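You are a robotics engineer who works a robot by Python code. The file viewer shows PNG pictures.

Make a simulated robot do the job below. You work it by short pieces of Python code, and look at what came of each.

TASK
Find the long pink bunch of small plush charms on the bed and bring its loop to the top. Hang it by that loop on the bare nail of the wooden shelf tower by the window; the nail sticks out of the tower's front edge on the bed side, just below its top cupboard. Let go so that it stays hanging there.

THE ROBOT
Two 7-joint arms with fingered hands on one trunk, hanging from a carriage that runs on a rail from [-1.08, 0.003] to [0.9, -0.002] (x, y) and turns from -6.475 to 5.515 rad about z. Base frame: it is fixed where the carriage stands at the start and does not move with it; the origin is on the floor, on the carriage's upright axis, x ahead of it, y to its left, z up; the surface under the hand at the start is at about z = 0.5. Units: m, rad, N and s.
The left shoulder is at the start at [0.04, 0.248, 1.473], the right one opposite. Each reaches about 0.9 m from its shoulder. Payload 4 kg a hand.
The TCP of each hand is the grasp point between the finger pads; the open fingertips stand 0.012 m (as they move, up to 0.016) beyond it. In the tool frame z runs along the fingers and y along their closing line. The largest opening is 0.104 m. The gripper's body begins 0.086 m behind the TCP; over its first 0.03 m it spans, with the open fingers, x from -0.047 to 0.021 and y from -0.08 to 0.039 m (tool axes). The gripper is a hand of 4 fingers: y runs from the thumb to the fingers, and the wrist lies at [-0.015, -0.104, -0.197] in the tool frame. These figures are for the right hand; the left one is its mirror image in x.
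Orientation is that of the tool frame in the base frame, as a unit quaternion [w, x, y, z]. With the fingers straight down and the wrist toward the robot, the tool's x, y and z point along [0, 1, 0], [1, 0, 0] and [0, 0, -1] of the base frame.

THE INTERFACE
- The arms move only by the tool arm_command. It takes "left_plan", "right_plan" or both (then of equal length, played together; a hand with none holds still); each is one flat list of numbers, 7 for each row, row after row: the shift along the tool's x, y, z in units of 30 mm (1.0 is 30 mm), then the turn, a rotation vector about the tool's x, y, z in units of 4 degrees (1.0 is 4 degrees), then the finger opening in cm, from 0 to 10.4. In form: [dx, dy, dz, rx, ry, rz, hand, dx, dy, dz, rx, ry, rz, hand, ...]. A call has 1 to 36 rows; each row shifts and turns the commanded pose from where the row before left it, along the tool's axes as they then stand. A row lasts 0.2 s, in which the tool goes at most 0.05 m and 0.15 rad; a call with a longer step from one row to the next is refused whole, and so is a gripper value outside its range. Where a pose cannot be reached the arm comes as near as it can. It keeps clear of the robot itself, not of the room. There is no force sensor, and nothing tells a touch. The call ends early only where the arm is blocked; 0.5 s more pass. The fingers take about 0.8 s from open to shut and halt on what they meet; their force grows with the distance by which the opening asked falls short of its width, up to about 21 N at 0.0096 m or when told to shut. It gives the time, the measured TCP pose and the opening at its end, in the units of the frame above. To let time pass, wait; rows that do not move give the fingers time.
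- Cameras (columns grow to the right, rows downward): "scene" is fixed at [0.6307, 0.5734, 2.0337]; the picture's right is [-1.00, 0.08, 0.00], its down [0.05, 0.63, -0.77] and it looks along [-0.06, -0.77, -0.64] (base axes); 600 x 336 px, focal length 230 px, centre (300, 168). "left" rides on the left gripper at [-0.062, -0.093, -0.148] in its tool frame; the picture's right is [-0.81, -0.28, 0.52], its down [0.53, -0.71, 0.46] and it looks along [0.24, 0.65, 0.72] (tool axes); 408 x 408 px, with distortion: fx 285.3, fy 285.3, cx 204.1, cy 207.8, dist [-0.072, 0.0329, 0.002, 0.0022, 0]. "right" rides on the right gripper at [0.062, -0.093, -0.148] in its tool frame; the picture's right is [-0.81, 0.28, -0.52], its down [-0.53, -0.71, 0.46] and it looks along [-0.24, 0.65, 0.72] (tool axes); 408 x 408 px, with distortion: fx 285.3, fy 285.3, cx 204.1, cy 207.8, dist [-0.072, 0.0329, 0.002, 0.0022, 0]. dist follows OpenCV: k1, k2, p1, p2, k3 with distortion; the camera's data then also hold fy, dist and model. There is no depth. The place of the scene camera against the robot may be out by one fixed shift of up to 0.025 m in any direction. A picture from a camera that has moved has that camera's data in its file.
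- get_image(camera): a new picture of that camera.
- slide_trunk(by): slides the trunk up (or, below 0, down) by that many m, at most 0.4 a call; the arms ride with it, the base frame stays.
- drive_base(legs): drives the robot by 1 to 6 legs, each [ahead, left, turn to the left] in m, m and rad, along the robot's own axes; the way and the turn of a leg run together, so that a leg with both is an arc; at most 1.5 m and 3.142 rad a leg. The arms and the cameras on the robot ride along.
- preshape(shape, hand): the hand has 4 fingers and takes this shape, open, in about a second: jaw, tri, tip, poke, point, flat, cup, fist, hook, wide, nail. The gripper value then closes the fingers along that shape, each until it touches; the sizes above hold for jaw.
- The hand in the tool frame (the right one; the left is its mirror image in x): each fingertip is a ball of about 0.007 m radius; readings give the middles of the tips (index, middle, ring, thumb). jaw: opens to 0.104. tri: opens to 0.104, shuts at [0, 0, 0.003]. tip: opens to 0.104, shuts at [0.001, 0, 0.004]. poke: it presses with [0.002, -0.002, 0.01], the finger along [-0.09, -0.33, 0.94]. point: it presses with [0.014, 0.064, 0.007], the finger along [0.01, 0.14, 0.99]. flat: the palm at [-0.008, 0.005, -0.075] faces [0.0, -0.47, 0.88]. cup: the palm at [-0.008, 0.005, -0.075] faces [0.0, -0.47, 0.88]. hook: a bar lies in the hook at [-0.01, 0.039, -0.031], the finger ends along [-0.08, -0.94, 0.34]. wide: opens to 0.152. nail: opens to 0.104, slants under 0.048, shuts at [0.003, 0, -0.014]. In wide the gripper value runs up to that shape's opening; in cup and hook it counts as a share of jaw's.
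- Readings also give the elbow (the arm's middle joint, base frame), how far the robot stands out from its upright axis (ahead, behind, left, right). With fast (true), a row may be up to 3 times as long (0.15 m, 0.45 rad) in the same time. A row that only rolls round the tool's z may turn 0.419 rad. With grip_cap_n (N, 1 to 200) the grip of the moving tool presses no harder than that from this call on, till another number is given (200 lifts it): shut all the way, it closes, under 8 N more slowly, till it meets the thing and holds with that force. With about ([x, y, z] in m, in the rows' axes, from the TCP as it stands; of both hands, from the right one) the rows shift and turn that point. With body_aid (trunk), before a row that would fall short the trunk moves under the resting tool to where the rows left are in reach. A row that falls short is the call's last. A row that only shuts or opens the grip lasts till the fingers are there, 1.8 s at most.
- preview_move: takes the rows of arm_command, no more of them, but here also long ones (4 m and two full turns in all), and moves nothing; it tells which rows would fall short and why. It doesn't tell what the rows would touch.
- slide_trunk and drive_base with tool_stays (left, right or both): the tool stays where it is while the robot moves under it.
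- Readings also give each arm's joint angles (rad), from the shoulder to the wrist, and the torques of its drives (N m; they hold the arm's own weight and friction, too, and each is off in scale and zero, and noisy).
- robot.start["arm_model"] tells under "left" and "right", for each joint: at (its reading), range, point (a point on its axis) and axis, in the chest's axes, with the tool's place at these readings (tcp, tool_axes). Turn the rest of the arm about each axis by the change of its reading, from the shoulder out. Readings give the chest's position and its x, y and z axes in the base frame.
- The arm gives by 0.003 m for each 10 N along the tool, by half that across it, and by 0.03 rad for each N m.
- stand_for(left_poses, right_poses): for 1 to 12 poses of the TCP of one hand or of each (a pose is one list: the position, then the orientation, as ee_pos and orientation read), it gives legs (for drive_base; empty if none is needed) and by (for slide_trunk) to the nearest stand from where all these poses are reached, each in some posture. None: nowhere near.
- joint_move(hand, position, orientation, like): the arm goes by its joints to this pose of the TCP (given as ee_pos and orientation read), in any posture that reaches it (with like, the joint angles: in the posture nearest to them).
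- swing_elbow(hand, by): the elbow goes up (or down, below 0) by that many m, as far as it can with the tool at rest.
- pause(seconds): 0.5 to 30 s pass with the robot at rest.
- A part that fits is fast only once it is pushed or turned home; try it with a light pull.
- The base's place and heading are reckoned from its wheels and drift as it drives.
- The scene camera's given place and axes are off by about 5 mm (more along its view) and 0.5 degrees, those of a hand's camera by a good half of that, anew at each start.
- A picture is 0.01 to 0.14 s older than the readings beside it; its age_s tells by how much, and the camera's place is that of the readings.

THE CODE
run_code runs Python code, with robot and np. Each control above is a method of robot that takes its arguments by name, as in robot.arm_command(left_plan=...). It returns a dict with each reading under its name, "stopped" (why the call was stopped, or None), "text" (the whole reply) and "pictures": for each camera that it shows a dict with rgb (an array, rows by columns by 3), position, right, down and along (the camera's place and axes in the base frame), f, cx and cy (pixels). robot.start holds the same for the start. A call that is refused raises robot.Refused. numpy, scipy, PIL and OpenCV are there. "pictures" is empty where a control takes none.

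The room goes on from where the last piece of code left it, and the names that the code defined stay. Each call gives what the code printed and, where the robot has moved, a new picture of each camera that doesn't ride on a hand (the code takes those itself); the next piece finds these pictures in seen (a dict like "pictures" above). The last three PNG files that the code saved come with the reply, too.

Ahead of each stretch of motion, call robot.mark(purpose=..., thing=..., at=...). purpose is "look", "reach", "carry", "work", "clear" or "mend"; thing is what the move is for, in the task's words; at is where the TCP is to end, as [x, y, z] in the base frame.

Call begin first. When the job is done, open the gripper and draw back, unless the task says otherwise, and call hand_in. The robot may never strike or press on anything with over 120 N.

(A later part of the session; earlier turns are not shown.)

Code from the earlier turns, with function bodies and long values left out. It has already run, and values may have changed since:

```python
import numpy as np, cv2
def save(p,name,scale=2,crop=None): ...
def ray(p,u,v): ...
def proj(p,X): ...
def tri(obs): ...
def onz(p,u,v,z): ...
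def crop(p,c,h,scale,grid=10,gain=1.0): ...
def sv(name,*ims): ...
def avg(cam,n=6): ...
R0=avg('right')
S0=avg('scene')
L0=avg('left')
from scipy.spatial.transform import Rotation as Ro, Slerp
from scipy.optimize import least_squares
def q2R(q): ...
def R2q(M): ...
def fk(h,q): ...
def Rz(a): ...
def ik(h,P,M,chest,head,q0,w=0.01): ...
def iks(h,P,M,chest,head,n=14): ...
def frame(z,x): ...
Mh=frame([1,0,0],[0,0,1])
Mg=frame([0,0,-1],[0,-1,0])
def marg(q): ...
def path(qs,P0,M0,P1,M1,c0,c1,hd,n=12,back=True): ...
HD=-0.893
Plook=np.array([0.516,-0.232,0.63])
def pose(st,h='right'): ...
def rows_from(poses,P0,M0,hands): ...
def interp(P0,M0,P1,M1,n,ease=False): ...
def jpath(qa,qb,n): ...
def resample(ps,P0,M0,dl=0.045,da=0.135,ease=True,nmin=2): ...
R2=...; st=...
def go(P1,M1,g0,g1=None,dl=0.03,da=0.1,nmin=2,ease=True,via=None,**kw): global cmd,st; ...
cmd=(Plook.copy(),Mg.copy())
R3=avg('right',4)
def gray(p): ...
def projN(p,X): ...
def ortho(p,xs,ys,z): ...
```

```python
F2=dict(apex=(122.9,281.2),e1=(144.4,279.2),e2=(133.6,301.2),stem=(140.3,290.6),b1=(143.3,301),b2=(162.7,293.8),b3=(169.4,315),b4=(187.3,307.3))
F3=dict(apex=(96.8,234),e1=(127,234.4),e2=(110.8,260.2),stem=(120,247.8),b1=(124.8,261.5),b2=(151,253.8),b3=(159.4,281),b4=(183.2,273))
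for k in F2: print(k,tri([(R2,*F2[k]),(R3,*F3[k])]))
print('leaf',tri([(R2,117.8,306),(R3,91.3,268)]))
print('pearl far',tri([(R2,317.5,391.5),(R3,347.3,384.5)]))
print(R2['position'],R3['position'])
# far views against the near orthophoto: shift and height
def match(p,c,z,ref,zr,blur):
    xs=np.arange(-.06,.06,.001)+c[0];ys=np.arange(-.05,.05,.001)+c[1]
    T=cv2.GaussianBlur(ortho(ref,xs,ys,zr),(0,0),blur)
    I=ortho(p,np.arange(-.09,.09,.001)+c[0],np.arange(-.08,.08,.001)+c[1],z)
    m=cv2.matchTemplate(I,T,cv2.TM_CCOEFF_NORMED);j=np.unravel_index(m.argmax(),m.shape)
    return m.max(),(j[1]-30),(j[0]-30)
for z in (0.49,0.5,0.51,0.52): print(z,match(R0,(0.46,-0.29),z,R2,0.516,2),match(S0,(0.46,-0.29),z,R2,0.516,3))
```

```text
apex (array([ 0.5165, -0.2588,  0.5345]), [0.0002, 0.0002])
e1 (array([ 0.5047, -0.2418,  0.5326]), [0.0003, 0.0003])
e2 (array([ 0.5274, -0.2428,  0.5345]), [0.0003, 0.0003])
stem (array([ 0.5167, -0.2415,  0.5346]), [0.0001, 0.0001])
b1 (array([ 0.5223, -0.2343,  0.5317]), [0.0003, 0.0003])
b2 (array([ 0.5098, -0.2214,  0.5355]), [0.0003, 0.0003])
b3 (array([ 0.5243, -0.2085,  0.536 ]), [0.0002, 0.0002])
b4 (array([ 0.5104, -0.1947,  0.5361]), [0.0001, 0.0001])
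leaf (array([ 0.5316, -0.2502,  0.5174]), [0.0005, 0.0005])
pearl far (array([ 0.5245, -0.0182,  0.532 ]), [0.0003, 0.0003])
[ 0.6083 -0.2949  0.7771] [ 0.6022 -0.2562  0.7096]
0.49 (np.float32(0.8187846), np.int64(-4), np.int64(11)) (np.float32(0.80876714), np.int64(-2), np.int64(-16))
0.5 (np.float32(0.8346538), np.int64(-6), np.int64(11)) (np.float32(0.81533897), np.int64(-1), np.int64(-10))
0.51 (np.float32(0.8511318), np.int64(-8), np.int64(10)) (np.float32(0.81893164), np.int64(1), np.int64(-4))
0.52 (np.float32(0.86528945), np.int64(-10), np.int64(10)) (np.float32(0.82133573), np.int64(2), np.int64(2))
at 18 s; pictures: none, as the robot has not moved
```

```python
def bedmatches(A,B,z=0.516):
    out=[]
    for cx in np.arange(0.1,0.66,0.025):
        for cy in np.arange(-0.5,0.0,0.025):
            X=np.array([[cx,cy,z]]);ok=True
            for p in (A,B):
                if (X[0]-p['position'])@p['along']<0.1: ok=False;break
                u,v=projN(p,X)[0]
                if not(15<u<393 and 15<v<393) or (u>140 and v>125 and v>390-1.0*u-20) or v<0.75*(u-170)+10: ok=False
            if not ok: continue
            s=np.linalg.norm(X[0]-B['position'])/285/1.5
            T=ortho(A,cx+s*np.arange(-18,19),cy+s*np.arange(-18,19),z);I=ortho(B,cx+s*np.arange(-28,29),cy+s*np.arange(-28,29),z)
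            if T.std()<12: continue
            m=cv2.matchTemplate(I,T,cv2.TM_CCOEFF_NORMED);j,i=np.unravel_index(m.argmax(),m.shape)
            if m.max()<0.92 or not(0<i<20 and 0<j<20): continue
            di=0.5*(m[j,i-1]-m[j,i+1])/(m[j,i-1]-2*m[j,i]+m[j,i+1]);dj=0.5*(m[j-1,i]-m[j+1,i])/(m[j-1,i]-2*m[j,i]+m[j+1,i])
            out.append((projN(A,X)[0],projN(B,X+[(i+di-10)*s,(j+dj-10)*s,0])[0]))
    return out
def moved(p,w,t):
    Q=Ro.from_rotvec(w).as_matrix();q=dict(p)
    for k in('right','down','along'): q[k]=Q@p[k]
    q['position']=p['position']+t;return q
def fitbed(A,B,ms):
    D=np.array([ray(A,*a)[1] for a,b in ms]);U=np.array([b for a,b in ms]);o=A['position']
    def f(x):
        n=np.array([x[7],x[8],1]);c=np.array([0.515,-0.22,x[0]])
        X=o+D*(((c-o)@n)/(D@n))[:,None]
        return np.r_[(projN(moved(B,x[1:4],x[4:7]),X)-U).ravel()/0.3,x[1:4]/0.003,x[4:7]/0.0007,x[7:9]/0.02]
    s=least_squares(f,np.r_[0.516,np.zeros(8)],loss='soft_l1')
    return s.x,np.sqrt(np.diag(np.linalg.inv(s.jac.T@s.jac))),np.std(f(s.x)[:-8])*0.3
ms=bedmatches(R2,R3);print(len(ms))
x,sd,rs=fitbed(R2,R3,ms);print(x,sd,rs)
R3c=moved(R3,x[1:4],x[4:7])
for k in F2: print(k,tri([(R2,*F2[k]),(R3c,*F3[k])]))
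# check of the hand camera against the fingertips
P,M=pose(st)
im=crop(R3,(200,270),80,7,gain=1.6)
for t in st['right_fingertips']:
    uv=proj(R3,P+M@np.array(t));rr=0.007*285/np.linalg.norm(P+M@np.array(t)-R3['position'])
    cv2.circle(im,(int((uv[0]-120+.5)*7),int((uv[1]-190+.5)*7)),int(rr*7),(255,0,0),1)
sv('a.png',im);print(st['right_fingertips'])
```

```text
91
[ 0.5119  0.0002 -0.0018 -0.0004  0.0005  0.     -0.     -0.0052  0.0139] [0.0027 0.0016 0.0019 0.0011 0.0004 0.0005 0.0006 0.0076 0.0053] 0.38817691845091135
apex (array([ 0.5157, -0.2586,  0.5318]), [0.0001, 0.0001])
e1 (array([ 0.5034, -0.2413,  0.5292]), [0.0, 0.0])
e2 (array([ 0.5266, -0.2423,  0.5313]), [0.0, 0.0])
stem (array([ 0.5157, -0.241 ,  0.5313]), [0.0002, 0.0002])
b1 (array([ 0.5213, -0.2336,  0.5279]), [0.0001, 0.0001])
b2 (array([ 0.5082, -0.2203,  0.5312]), [0.0, 0.0])
b3 (array([ 0.5226, -0.2068,  0.5307]), [0.0, 0.0])
b4 (array([ 0.5082, -0.1925,  0.5303]), [0.0001, 0.0001])
[[0.0057, 0.0346, 0.0041], [-0.0106, 0.0363, 0.0046], [-0.0265, 0.0361, -0.0003], [0.0, -0.0349, 0.0029]]
at 18 s; pictures: a.png
```

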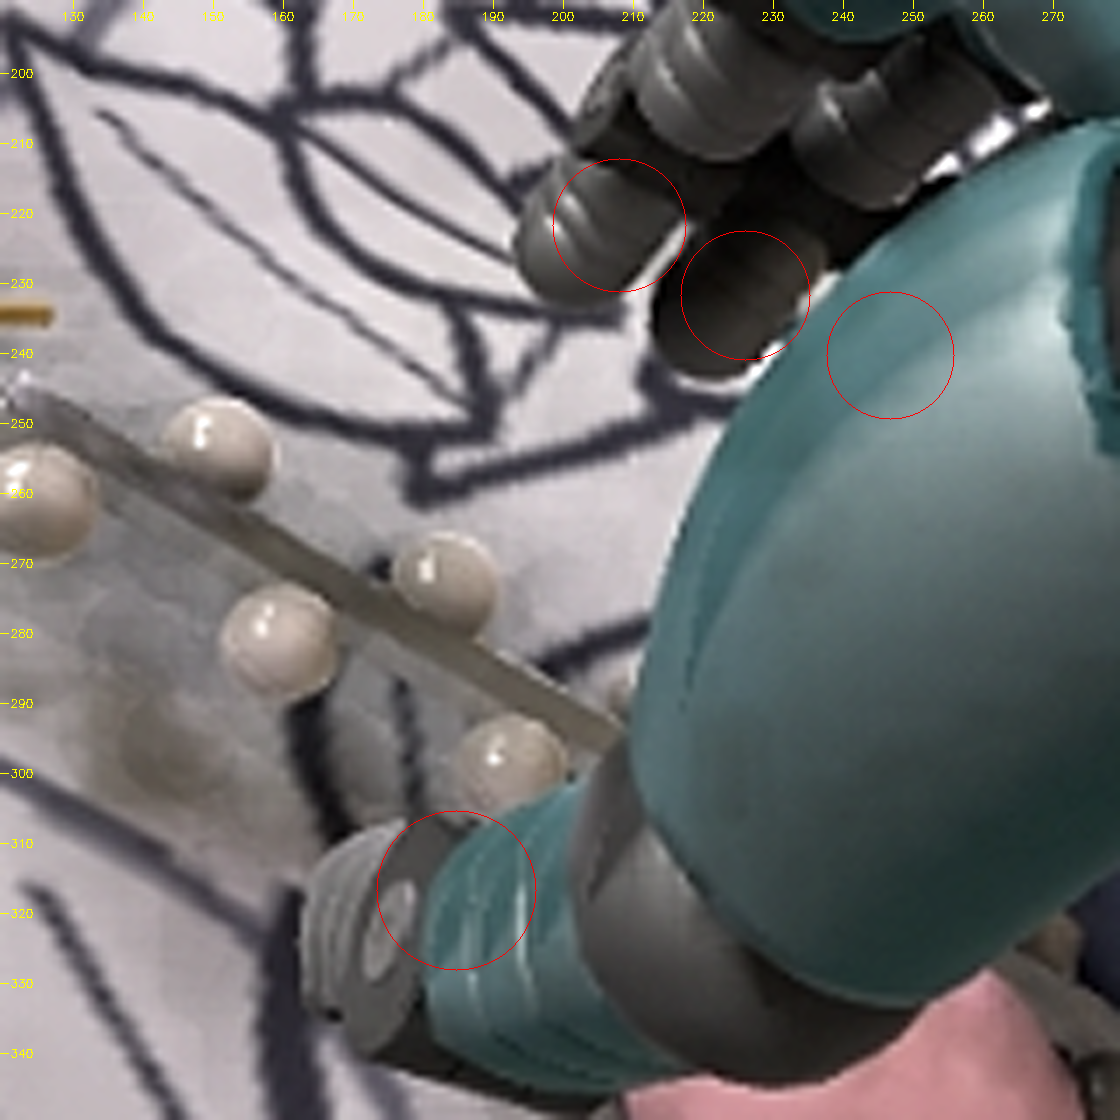

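```python
go([0.515,-0.1925,0.528],Mg,5.5,4.0,dl=0.015,nmin=4)
R4=avg('right',4);save(R4,'r.png',3)
sv('a.png',crop(R4,(135,235),65,9,gain=1.6))
for k in F2: print(k,proj(R4,tri([(R2,*F2[k]),(R3c,*F3[k])])[0]))
```

```text
stopped None rows 5 pos [ 0.5143 -0.1939  0.5273] err [-0.0007 -0.0014 -0.0007] [ 0.08  0.08 -0.16] w 0.0395 q [0.417, 0.344, -1.714, 1.414, -2.367, 1.607, 0.518]
apex [116.229  204.0995]
e1 [148.5271 206.9066]
e2 [132.2128 233.3763]
stem [142.1192 220.3426]
b1 [146.9194 236.1392]
b2 [175.3656 228.7082]
b3 [185.564  258.5397]
b4 [210.4512 251.1092]
at 19 s; pictures: scene, r.png, a.png
```

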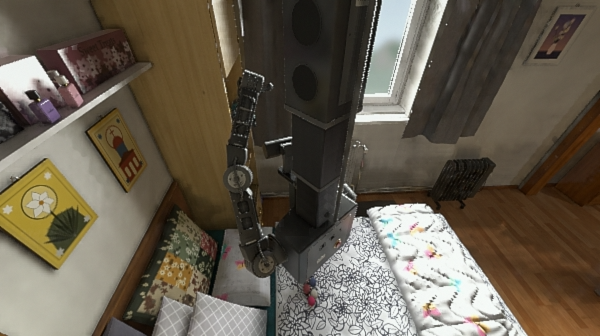

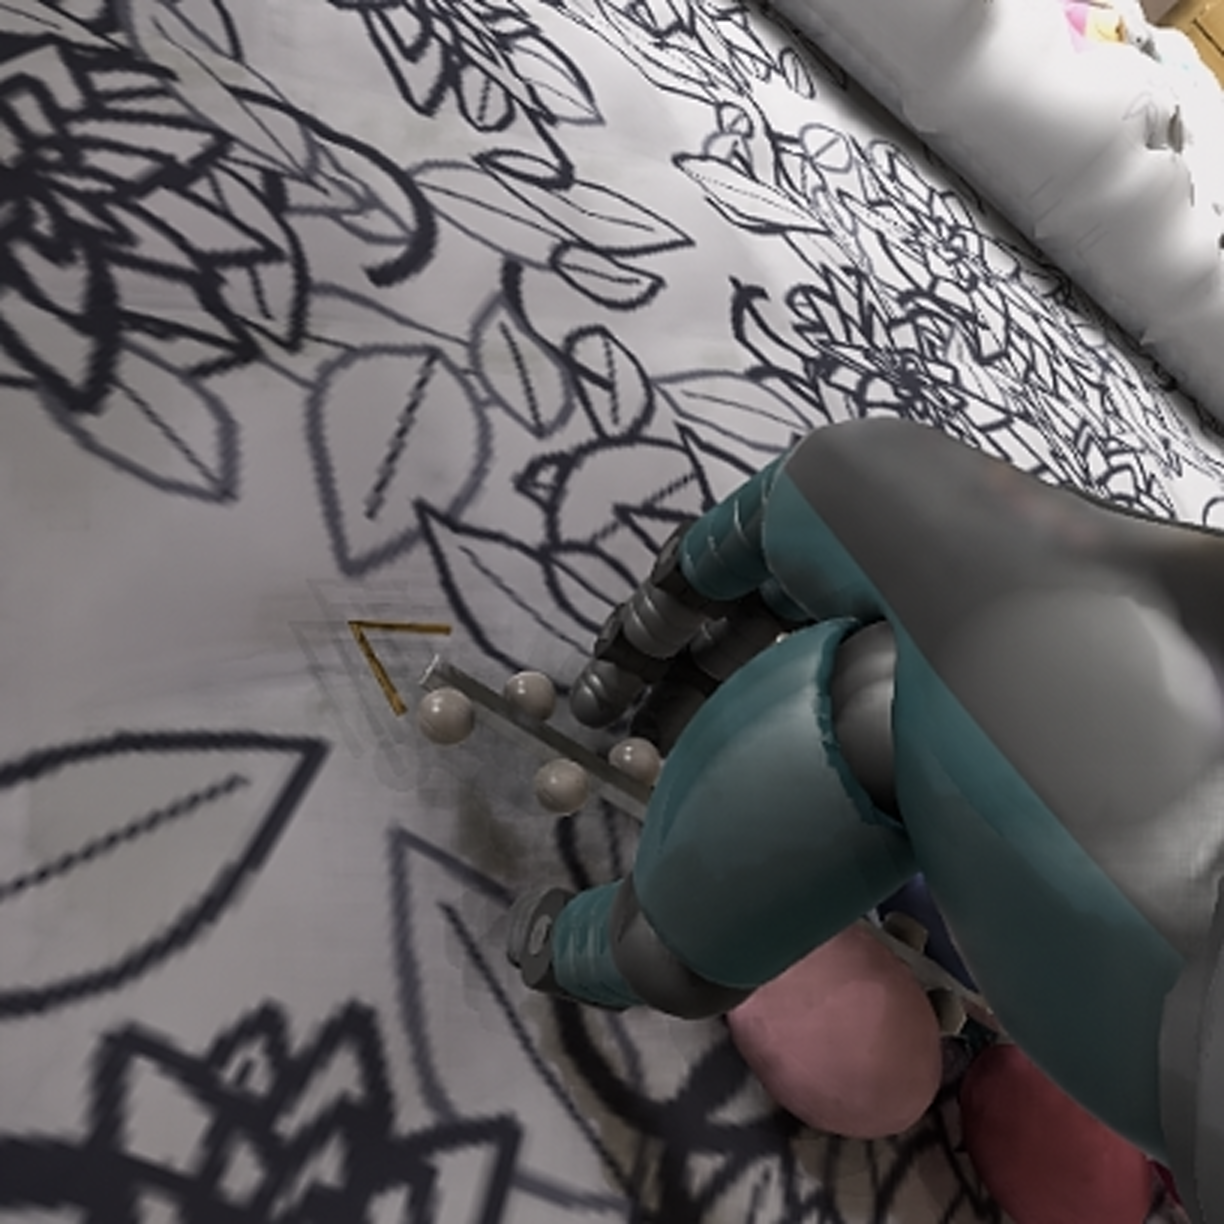

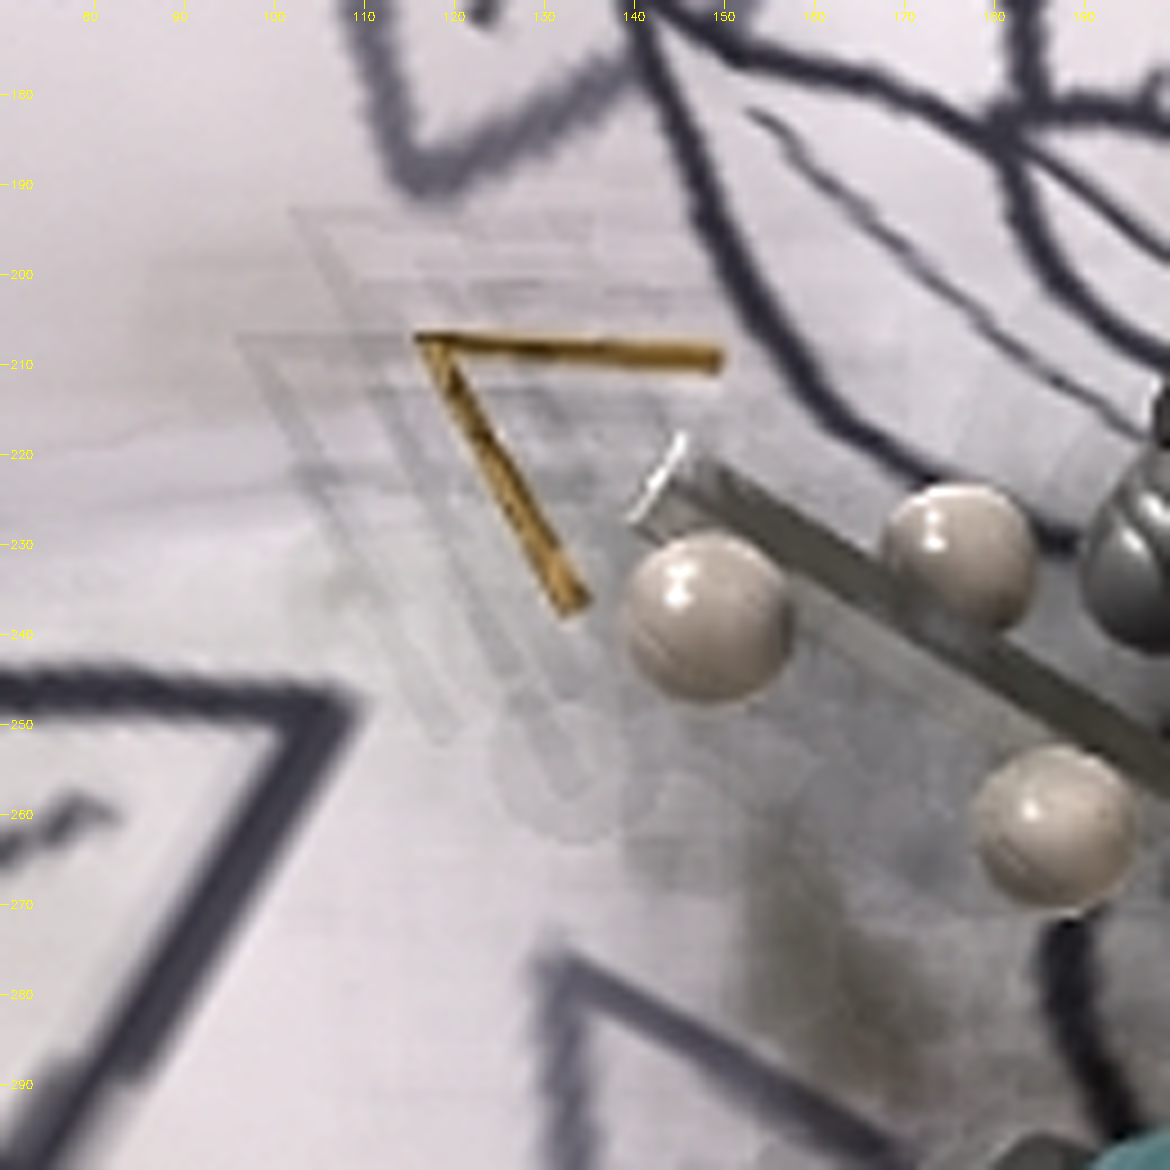

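```python
F4=dict(apex=(116.8,207),e1=(149.8,209.6),e2=(133.3,237.2),stem=(142.8,222.6),b1=(148.2,238.3),b2=(176.2,231.8),b3=(186.8,261.4),b4=(211.3,254.3))
for A,FA in((R2,F2),(R3,F3)):
    ms=bedmatches(A,R4,0.512);x,sd,rs=fitbed(A,R4,ms);print(len(ms),x,sd[0],rs)
    R4c=moved(R4,x[1:4],x[4:7])
    for k in F2: print(k,tri([(A,*FA[k]),(R4c,*F4[k])]),tri([(A,*FA[k]),(R4,*F4[k])]))
print(st['right_fingertips'])
```

```text
57 [ 0.5122 -0.0037  0.0018  0.0003 -0.001  -0.0008 -0.0002 -0.0015  0.0129] 0.0021706701630975736 0.5749858585163138
apex (array([ 0.5156, -0.2587,  0.5314]), [0.0002, 0.0002]) (array([ 0.5131, -0.2575,  0.5253]), [0.0001, 0.0001])
e1 (array([ 0.5033, -0.2412,  0.5289]), [0.0, 0.0]) (array([ 0.5007, -0.2395,  0.5232]), [0.0005, 0.0005])
e2 (array([ 0.5258, -0.2418,  0.5289]), [0.0001, 0.0001]) (array([ 0.5232, -0.24  ,  0.5217]), [0.0003, 0.0003])
stem (array([ 0.5159, -0.2412,  0.532 ]), [0.0003, 0.0003]) (array([ 0.5133, -0.2394,  0.5257]), [0.0001, 0.0001])
b1 (array([ 0.5219, -0.234 ,  0.5296]), [0.0, 0.0]) (array([ 0.5193, -0.2319,  0.5228]), [0.0005, 0.0005])
b2 (array([ 0.5076, -0.2199,  0.5296]), [0.0001, 0.0001]) (array([ 0.5051, -0.2176,  0.524 ]), [0.0005, 0.0005])
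b3 (array([ 0.5224, -0.2067,  0.5301]), [0.0001, 0.0001]) (array([ 0.5203, -0.2038,  0.5242]), [0.0006, 0.0006])
b4 (array([ 0.5071, -0.1914,  0.5277]), [0.0001, 0.0001]) (array([ 0.5053, -0.1888,  0.5232]), [0.0007, 0.0007])
86 [ 0.512  -0.0013  0.0025 -0.0003 -0.0016 -0.0014 -0.0001  0.001   0.0086] 0.004471008965587274 0.2711015638677384
apex (array([ 0.5142, -0.2589,  0.5303]), [0.0001, 0.0001]) (array([ 0.5076, -0.2583,  0.5168]), [0.0007, 0.0007])
e1 (array([ 0.5023, -0.2413,  0.5288]), [0.0, 0.0]) (array([ 0.4966, -0.2395,  0.5181]), [0.001, 0.001])
e2 (array([ 0.5241, -0.242 ,  0.5273]), [0.0001, 0.0001]) (array([ 0.5192, -0.2401,  0.5154]), [0.0011, 0.0011])
stem (array([ 0.5156, -0.2415,  0.5326]), [0.0002, 0.0002]) (array([ 0.5104, -0.2396,  0.5214]), [0.0008, 0.0008])
b1 (array([ 0.5209, -0.2339,  0.5293]), [0.0002, 0.0002]) (array([ 0.5164, -0.2316,  0.5186]), [0.0009, 0.0009])
b2 (array([ 0.5054, -0.2196,  0.5277]), [0.0, 0.0]) (array([ 0.5014, -0.2169,  0.5194]), [0.0011, 0.0011])
b3 (array([ 0.5212, -0.2066,  0.5296]), [0.0, 0.0]) (array([ 0.5189, -0.2038,  0.5232]), [0.0012, 0.0012])
b4 (array([ 0.5055, -0.1913,  0.5268]), [0.0001, 0.0001]) (array([ 0.5034, -0.1884,  0.5217]), [0.0013, 0.0013])
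[[0.0069, 0.0255, 0.0041], [-0.0114, 0.0275, 0.0046], [-0.0265, 0.0275, 0.0008], [-0.0004, -0.0276, 0.0029]]
at 19 s; pictures: none, as the robot has not moved
```

```python
st=robot.arm_command(right_plan=[0,0,0,0,0,0,0.0])
print(st['stopped'],st['right_width'],st['right_fingertips'],st['right_ee_pos'])
R5=avg('right',4);save(R5,'r.png',3)
sv('a.png',crop(R5,(160,240),65,9,gain=1.6))
```

```text
None 0.0006 [[0.0082, 0.0015, 0.0035], [-0.0114, 0.0021, 0.0026], [-0.0269, 0.0059, 0.0003], [0.0008, -0.0071, 0.0019]] [0.5145, -0.1934, 0.5272]
at 21 s; pictures: scene, r.png, a.png
```

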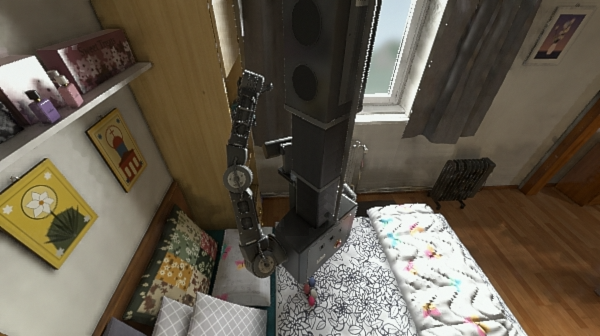

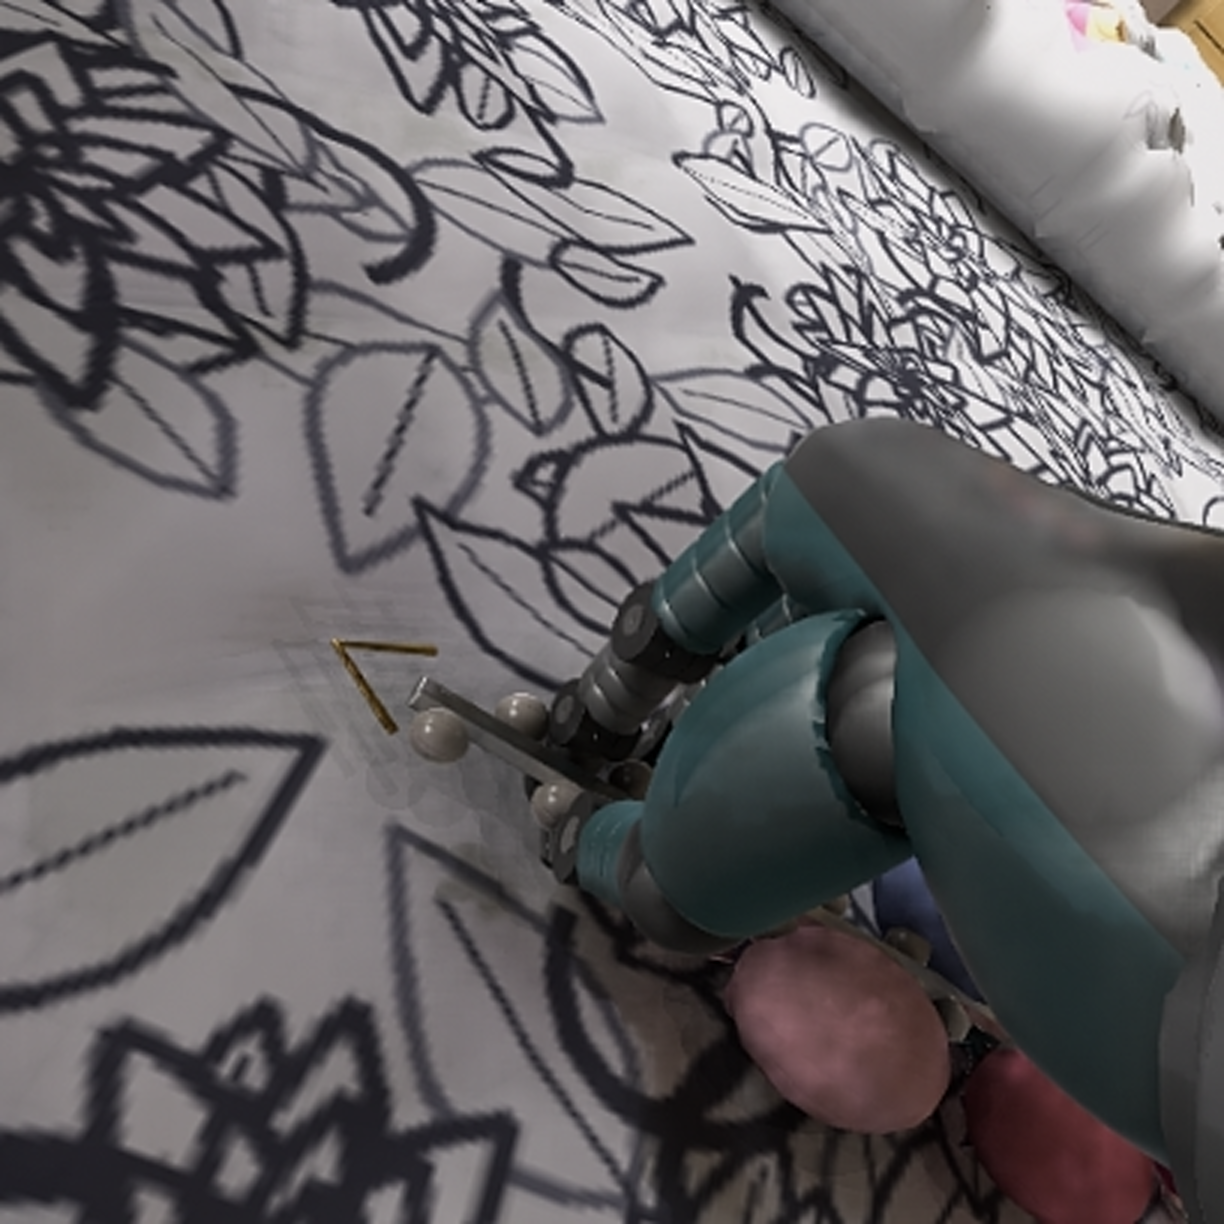

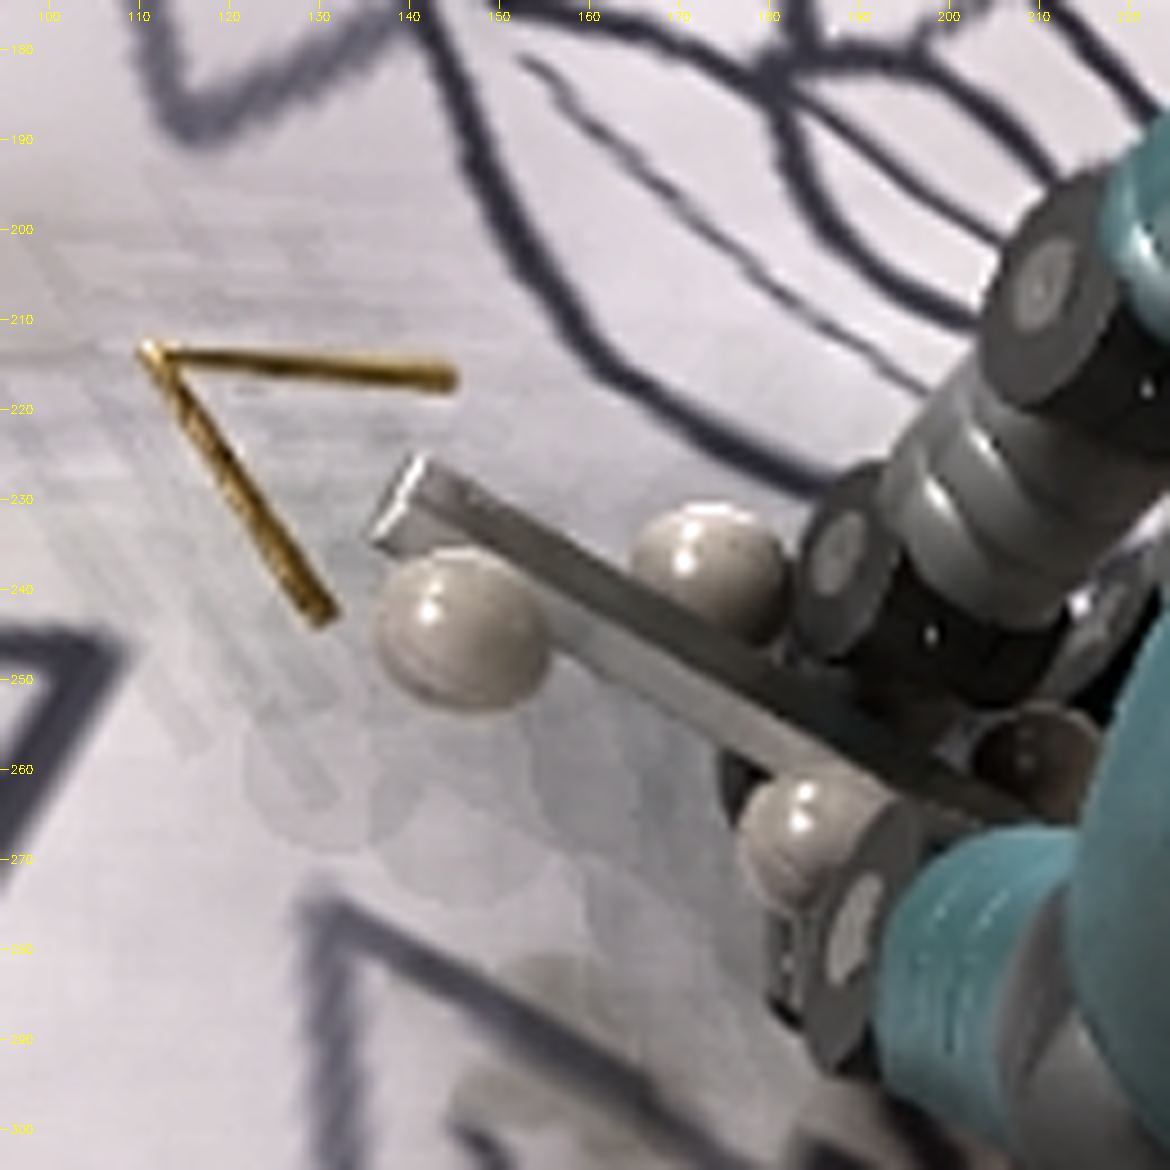

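```python
ms=bedmatches(R2,R4,0.512);x,sd,rs=fitbed(R2,R4,ms);R4c=moved(R4,x[1:4],x[4:7])
X0={k:tri([(R2,*F2[k]),(R3c,*F3[k]),(R4c,*F4[k])])[0] for k in F2}
for k in X0: print(k,X0[k])
# model in the bunch's own frame (a along the stem to the loop, b across, n normal), planar
org=X0['stem'].copy();org[2]=0.530
MOD={k:np.r_[(Mg.T@(onz(R4c,*F4[k],0.530)-org))[:2],0] for k in F4}
for k in MOD: print(k,MOD[k]*1000)
def pnp(obs,P,M,x0=None,pr=None):
    def f(x):
        Q=Ro.from_rotvec(x[3:]).as_matrix();r=[]
        for p,F in obs:
            ks=list(F);X=np.array([P+M@(x[:3]+Q@MOD[k]) for k in ks])
            r+=list(((projN(p,X)-np.array([F[k] for k in ks]))/0.4).ravel())
        return np.r_[r,x[3:]/0.3]
    s=least_squares(f,np.r_[0.048,0,0,0,0,0] if x0 is None else x0)
    sd=np.sqrt(np.diag(np.linalg.inv(s.jac.T@s.jac)))
    print('t mm',(s.x[:3]*1000).round(1),'rot deg',np.degrees(s.x[3:]).round(1),'sd',(sd[:3]*1000).round(1),np.degrees(sd[3:]).round(1),'rms',round(np.std(f(s.x))*0.4,2))
    return s.x
F5=dict(apex=(111,213.6),e1=(145.3,216.7),e2=(130.6,243.6),stem=(139.2,230),b1=(146,244.5),b2=(173.3,238.8),b3=(185.7,268.5))
P,M=pose(st)
pnp([(R4,F4)],P,M);x5=pnp([(R5,F5)],P,M)
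sv('a.png',crop(R5,(205,262),45,12,gain=2.5))
```

```text
apex [ 0.5156 -0.2587  0.5314]
e1 [ 0.5033 -0.2412  0.529 ]
e2 [ 0.5259 -0.242   0.5294]
stem [ 0.516  -0.2412  0.5319]
b1 [ 0.5217 -0.2339  0.5292]
b2 [ 0.5076 -0.22    0.5297]
b3 [ 0.5224 -0.2067  0.5301]
b4 [ 0.5071 -0.1916  0.528 ]
apex [17.6817  1.1344  0.    ]
e1 [ 0.0942 11.9236  0.    ]
e2 [  0.8233 -10.4462   0.    ]
stem [0.0431 1.2022 0.    ]
b1 [-7.1028 -6.1253  0.    ]
b2 [-21.0442   8.0756   0.    ]
b3 [-34.5015  -6.3724   0.    ]
b4 [-48.5778   7.3203   0.    ]
t mm [46.4 -2.8 -3. ] rot deg [ 0.  -0.1 -0.1] sd [0.2 0.6 1. ] [1.2 0.9 0.5] rms 0.0
t mm [45.9 -9.6 -6.9] rot deg [ 8.8  0.2 -1. ] sd [0.2 0.5 0.9] [1.1 0.9 0.6] rms 0.32
at 21 s; pictures: a.png
```

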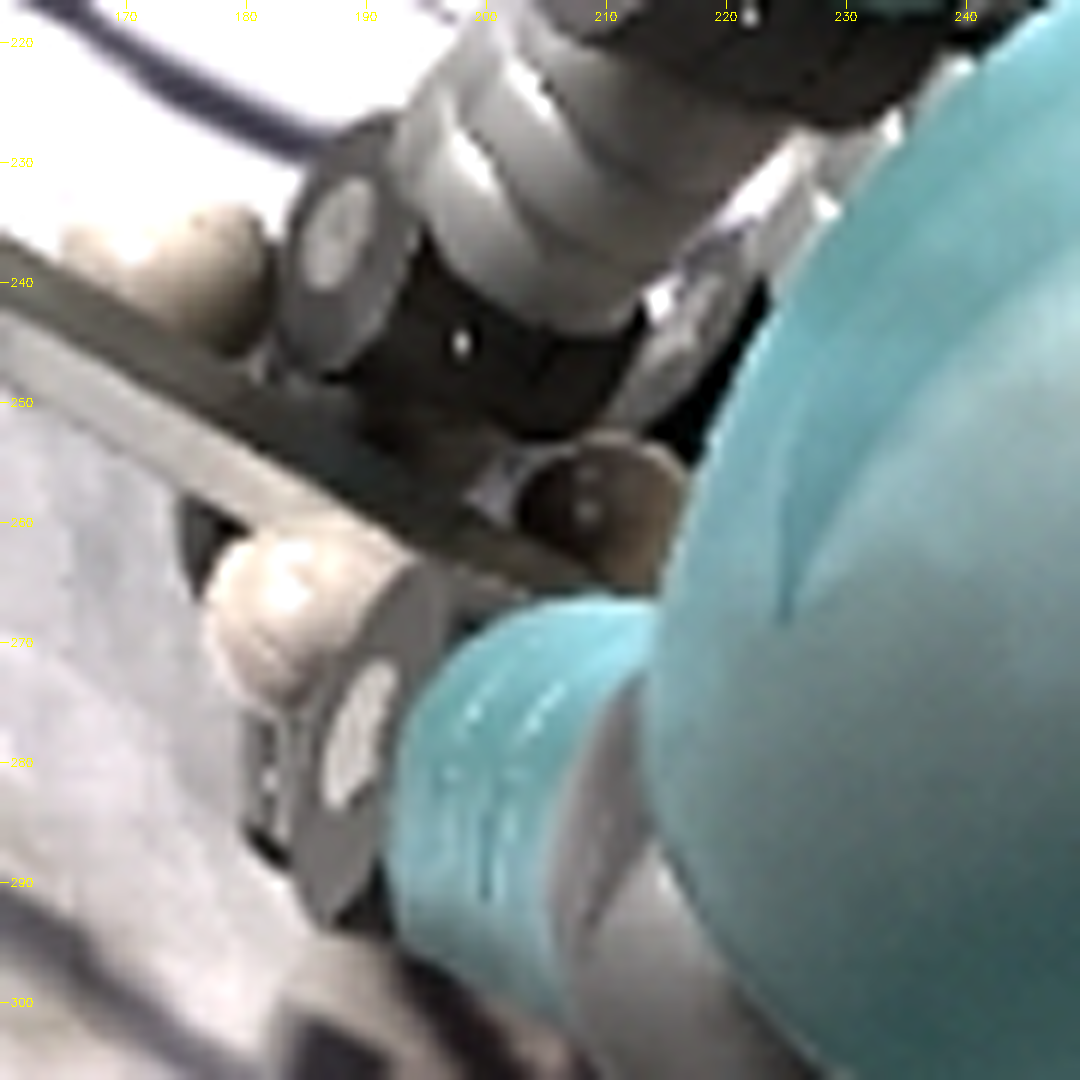

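```python
def Rx(a): return Ro.from_rotvec([a,0,0]).as_matrix()
def Ry(a): return Ro.from_rotvec([0,a,0]).as_matrix()
robot.mark(purpose='carry',thing='pink bunch of plush charms, loop to the top',at=[0.86,-0.614,1.585])
M1=Mg@Ry(np.radians(10));print(M1)
go([0.52,-0.205,0.60],M1,0,0,dl=0.015,nmin=6)
R6=avg('right',4);save(R6,'r.png',3)
sv('a.png',crop(R6,(160,240),65,9,gain=1.6));print(st['right_fingertips'])
```

```text
[[ 0.     -1.      0.    ]
 [-0.9848  0.     -0.1736]
 [ 0.1736  0.     -0.9848]]
stopped None rows 7 pos [ 0.5206 -0.2065  0.6002] err [ 0.0006 -0.0015  0.0002] [-0.31 -0.08  0.01] w 0.0003 q [0.562, 0.372, -1.843, 1.669, -2.33, 1.78, 0.806]
[[0.0046, 0.0012, 0.0033], [-0.0114, 0.0021, 0.0026], [-0.0283, 0.0057, 0.0009], [-0.0006, -0.0064, 0.0012]]
at 24 s; pictures: scene, r.png, a.png
```

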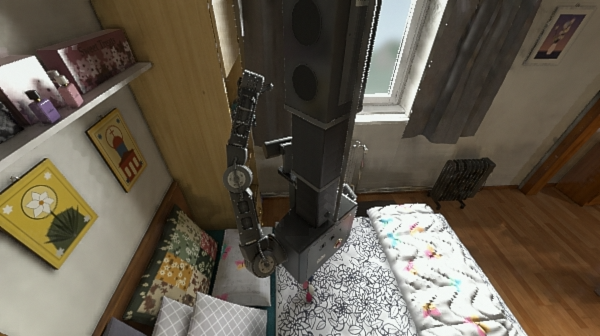

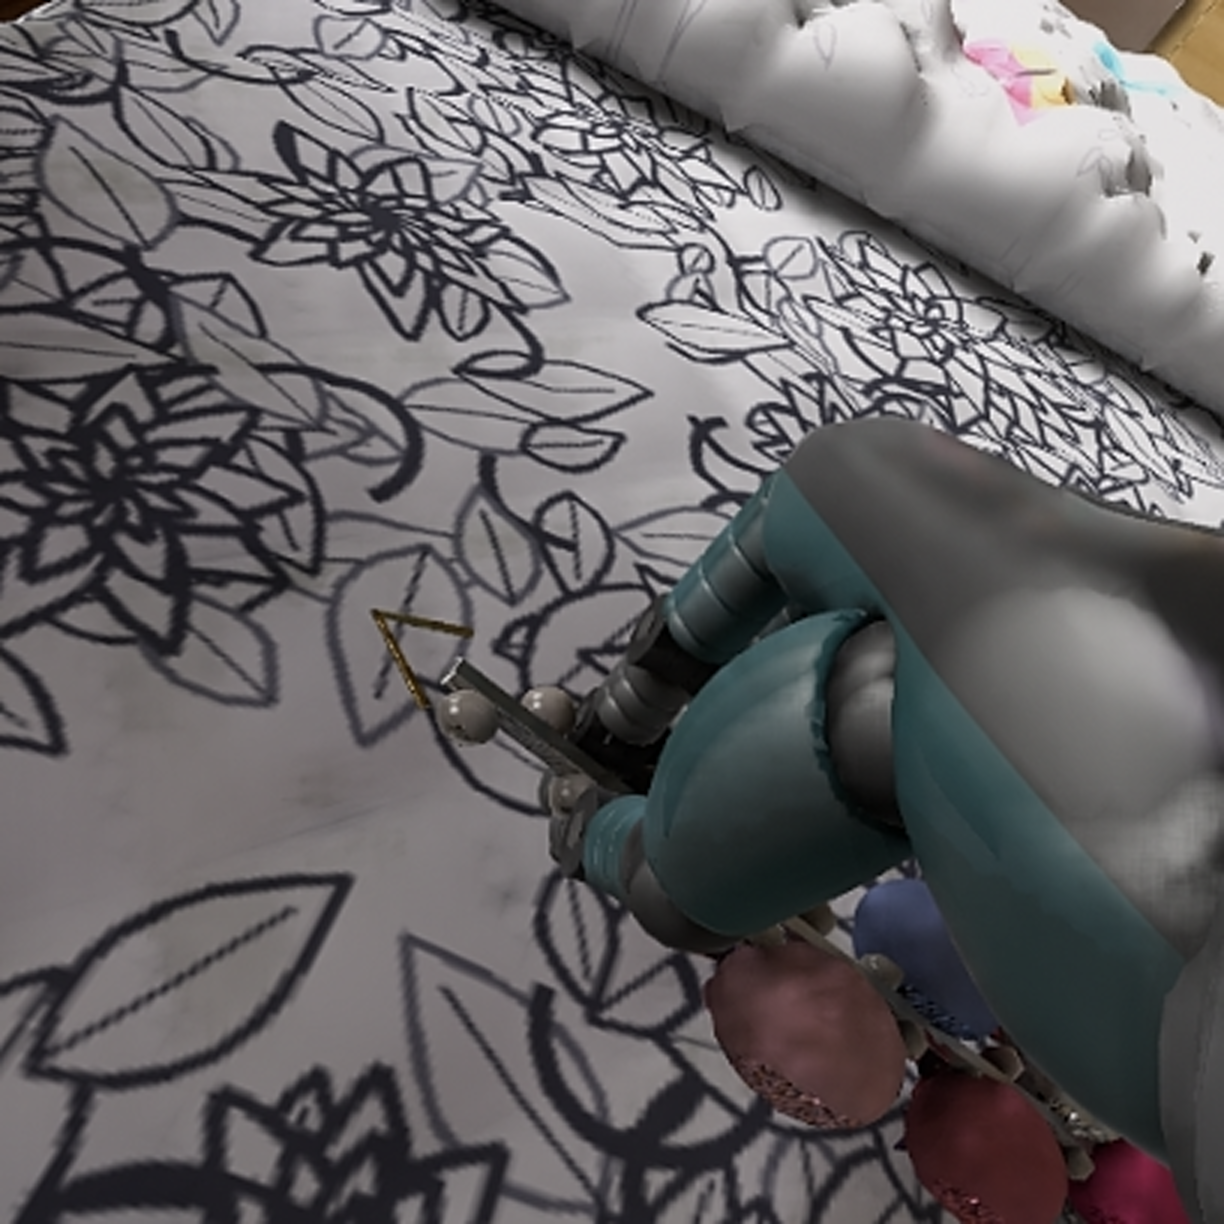

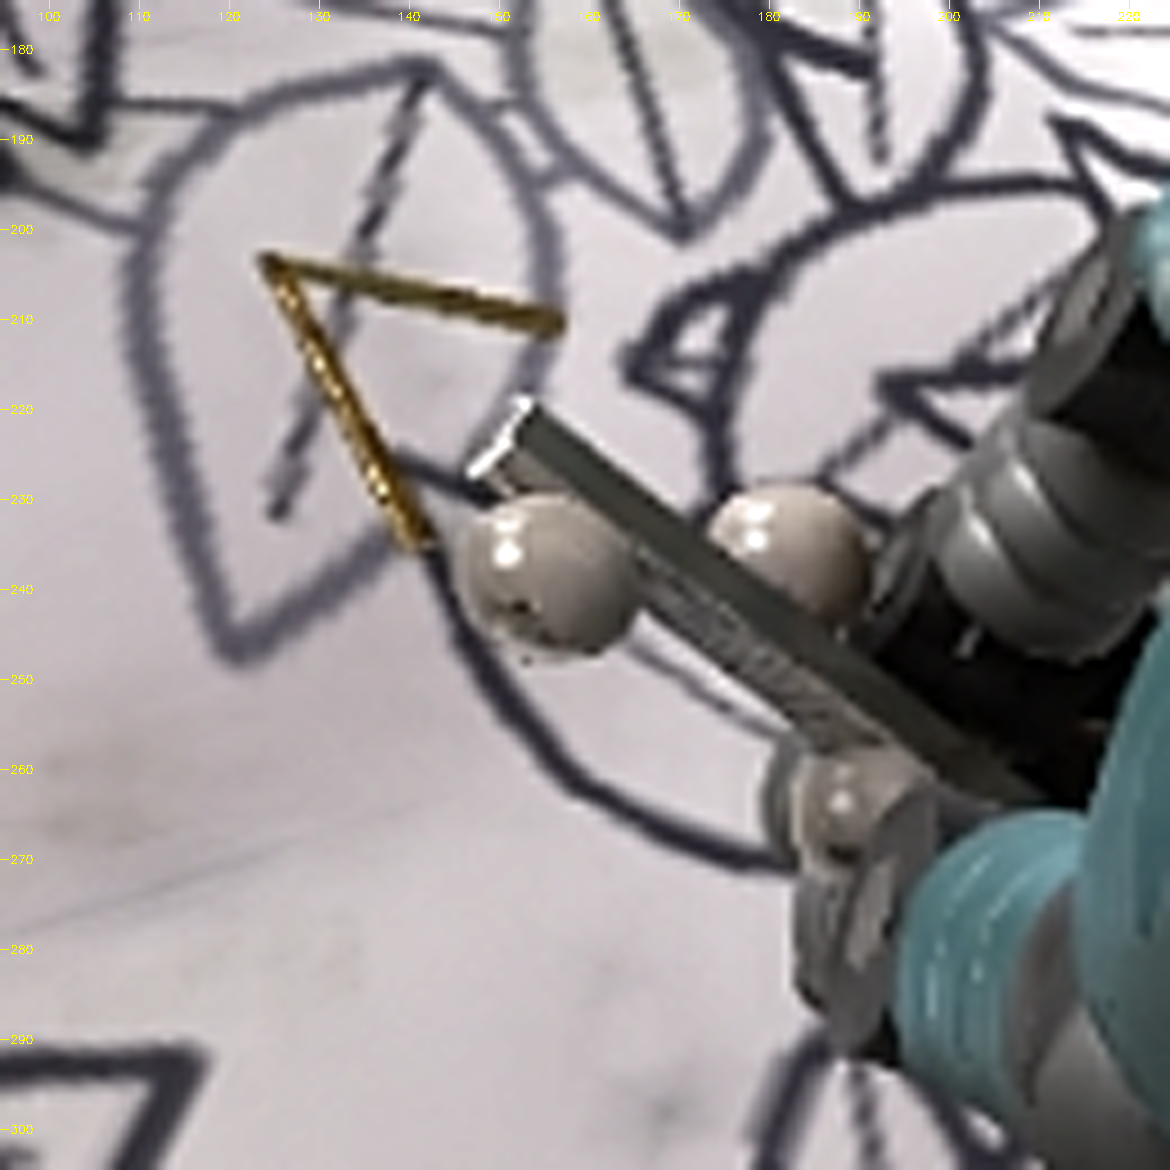

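```python
F6=dict(apex=(124,203.4),e1=(157.2,210.6),e2=(141.3,235.6),stem=(150.3,223.3),b1=(155.7,238.5),b2=(182,237.3))
P,M=pose(st)
x6=pnp([(R6,F6)],P,M)
for xx,(P_,M_) in ((x6,(P,M)),):
    Q=Ro.from_rotvec(xx[3:]).as_matrix()
    for a in (0,-0.046,-0.11,-0.27): print(a,xx[:3]+Q@[a,0.001,0],P_+M_@(xx[:3]+Q@[a,0.001,0]))
print(st['right_joint torques'])
S6=avg('scene',3);sv('a.png',crop(S0,(308,290),24,16),crop(S6,(308,290),24,16))
R6b=avg('right',4);print(np.abs(R6b['rgb'].astype(int)-R6['rgb'])[190:280,110:200].mean())
```

```text
t mm [ 43.3  -6.  -14.4] rot deg [11.   4.9  3.5] sd [0.2 0.8 1.2] [1.1 0.9 0.6] rms 0.38
0 [ 0.0433 -0.005  -0.0143] [ 0.5256 -0.2465  0.622 ]
-0.046 [-0.0025 -0.0082 -0.0106] [ 0.5288 -0.2021  0.6102]
-0.11 [-0.0661 -0.0126 -0.0056] [ 0.5332 -0.1404  0.5939]
-0.27 [-0.2253 -0.0236  0.007 ] [0.5442 0.0139 0.553 ]
[7.56, -1.26, 3.91, 5.19, 0.57, 0.52, 0.02]
1.499917695473251
at 24 s; pictures: a.png
```

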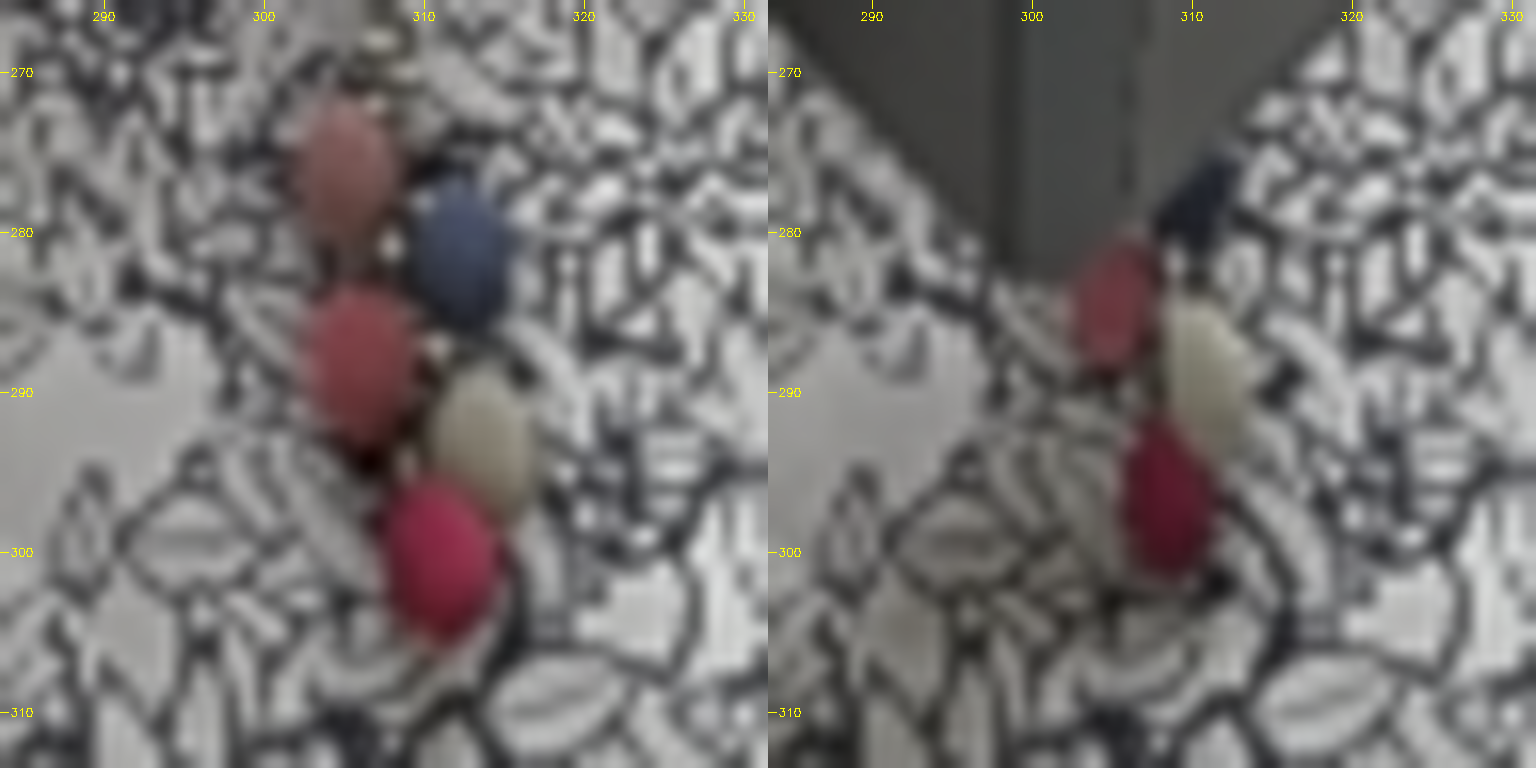

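```python
def Mpy(p,y): return Rz(np.radians(y))@Mg@Ry(np.radians(p))
print(Mpy(90,90).round(2))
def upath(Pend,n=30):
    out=[];Pa=cmd[0]
    for t in np.arange(1,n+1)/n:
        p=10+80*t;y=90*t**0.9
        P=Pa+(np.array(Pend)-Pa)*t
        P[2]=0.60+(Pend[2]-0.60)*(np.sin(np.radians(p))-np.sin(np.radians(10)))/(1-np.sin(np.radians(10)))
        out.append((P,Mpy(p,y)))
    return out
C=np.array(st['chest position'])
Pup=np.array([0.60,-0.40,0.80])
ps=upath(Pup);q=np.array(st['right_joint angles'])
for i,(P,M) in enumerate(ps):
    q,e=ik('right',P,M,C,HD,q,0.03)
    if i%3==2: print(P.round(2),'end',(P-0.245*M[:,0]).round(3),q.round(2),round(e,3),(Rz(HD)@fk('right',q)[2][3]+C).round(2))
ps=resample(ps,*cmd,dl=0.03,da=0.1);print(len(ps))
print(robot.preview_move(right_plan=rows_from(ps,*cmd,0))['text'])
for zc,z in ((1.21,1.0),(1.21,1.15),(1.35,1.3),(1.5,1.45),(1.5,1.585),(1.6,1.585)):
    t=(z-0.8)/0.785;P=Pup+(np.array([0.86,-0.614,1.585])-Pup)*t
    q,e=ik('right',P,Mh,np.r_[C[:2],zc],HD,q,0.03);print(zc,P.round(2),q.round(2),round(e,3),(Rz(HD)@fk('right',q)[2][3]+np.r_[C[:2],zc]).round(2))
```

```text
[[ 0. -0.  1.]
 [-0. -1. -0.]
 [ 1.  0. -0.]]
[ 0.53 -0.22  0.63] end [0.482 0.004 0.557] [ 0.86  0.21 -2.21  1.76 -2.17  1.75  0.99] 0.0 [ 0.47 -0.4   0.99]
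[ 0.54 -0.24  0.66] end [ 0.457 -0.039  0.557] [ 1.    0.11 -2.36  1.86 -2.16  1.8   1.08] 0.001 [ 0.51 -0.4   1.02]
[ 0.54 -0.26  0.69] end [ 0.441 -0.088  0.556] [ 1.1   0.02 -2.48  1.95 -2.2   1.86  1.17] 0.001 [ 0.54 -0.4   1.04]
[ 0.55 -0.28  0.72] end [ 0.436 -0.142  0.556] [ 1.14 -0.   -2.57  2.03 -2.33  1.96  1.2 ] 0.001 [ 0.55 -0.4   1.05]
[ 0.56 -0.3   0.74] end [ 0.443 -0.198  0.556] [ 1.19  0.1  -2.57  2.12 -2.54  2.01  1.11] 0.22 [ 0.53 -0.43  1.07]
[ 0.57 -0.32  0.76] end [ 0.459 -0.251  0.555] [ 1.21  0.27 -2.57  2.19 -2.86  2.01  0.93] 0.411 [ 0.48 -0.46  1.08]
[ 0.58 -0.34  0.78] end [ 0.485 -0.3    0.555] [ 1.28  0.26 -2.57  2.22 -2.86  2.01  0.93] 0.659 [ 0.49 -0.46  1.1 ]
[ 0.58 -0.36  0.79] end [ 0.519 -0.342  0.555] [ 1.34  0.24 -2.57  2.22 -2.86  2.01  0.95] 0.949 [ 0.5  -0.46  1.12]
[ 0.59 -0.38  0.8 ] end [ 0.558 -0.376  0.555] [ 1.39  0.21 -2.57  2.21 -2.86  2.01  1.  ] 1.257 [ 0.51 -0.46  1.13]
[ 0.6 -0.4  0.8] end [ 0.6   -0.4    0.555] [ 1.41  0.19 -2.57  2.18 -2.86  2.01  1.08] 1.573 [ 0.52 -0.46  1.14]
24
right hand would fall short: row 12, 13, 14, 15, 16, 17, 18, 19, 20, 21, 22, 24 (row 12: joint 3, 6 at its end (1 is at the shoulder); short by 0.013 m and 0.087 rad; another posture of the arm reaches the last pose; with body_aid the robot looks for a place from which the rows are in reach)
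right fingertips at the last pose, as now bent (base frame): [[0.603, -0.402, 0.805], [0.602, -0.404, 0.789], [0.6, -0.407, 0.772], [0.601, -0.395, 0.8]]
1.21 [ 0.67 -0.45  1.  ] [ 1.99  0.26 -2.57  2.51 -2.86  1.95  1.04] 1.032 [ 0.49 -0.46  1.32]
1.21 [ 0.72 -0.5   1.15] [-0.06  0.15 -0.03  2.51 -2.86  0.86 -1.6 ] 0.009 [ 0.33 -0.23  0.89]
1.35 [ 0.77 -0.54  1.3 ] [ 0.14 -0.05 -0.02  2.31 -2.86  0.91 -1.79] 0.004 [ 0.42 -0.24  1.03]
1.5 [ 0.82 -0.58  1.45] [ 0.29 -0.18  0.02  2.09 -2.86  0.87 -1.93] 0.008 [ 0.48 -0.25  1.2 ]
1.5 [ 0.86 -0.61  1.58] [ 0.83  0.37 -0.37  1.88 -2.86  0.96 -1.2 ] 0.013 [ 0.43 -0.45  1.32]
1.6 [ 0.86 -0.61  1.58] [ 0.5  -0.11 -0.01  1.89 -2.86  0.85 -1.85] 0.056 [ 0.5  -0.31  1.33]
at 24 s; pictures: scene
```

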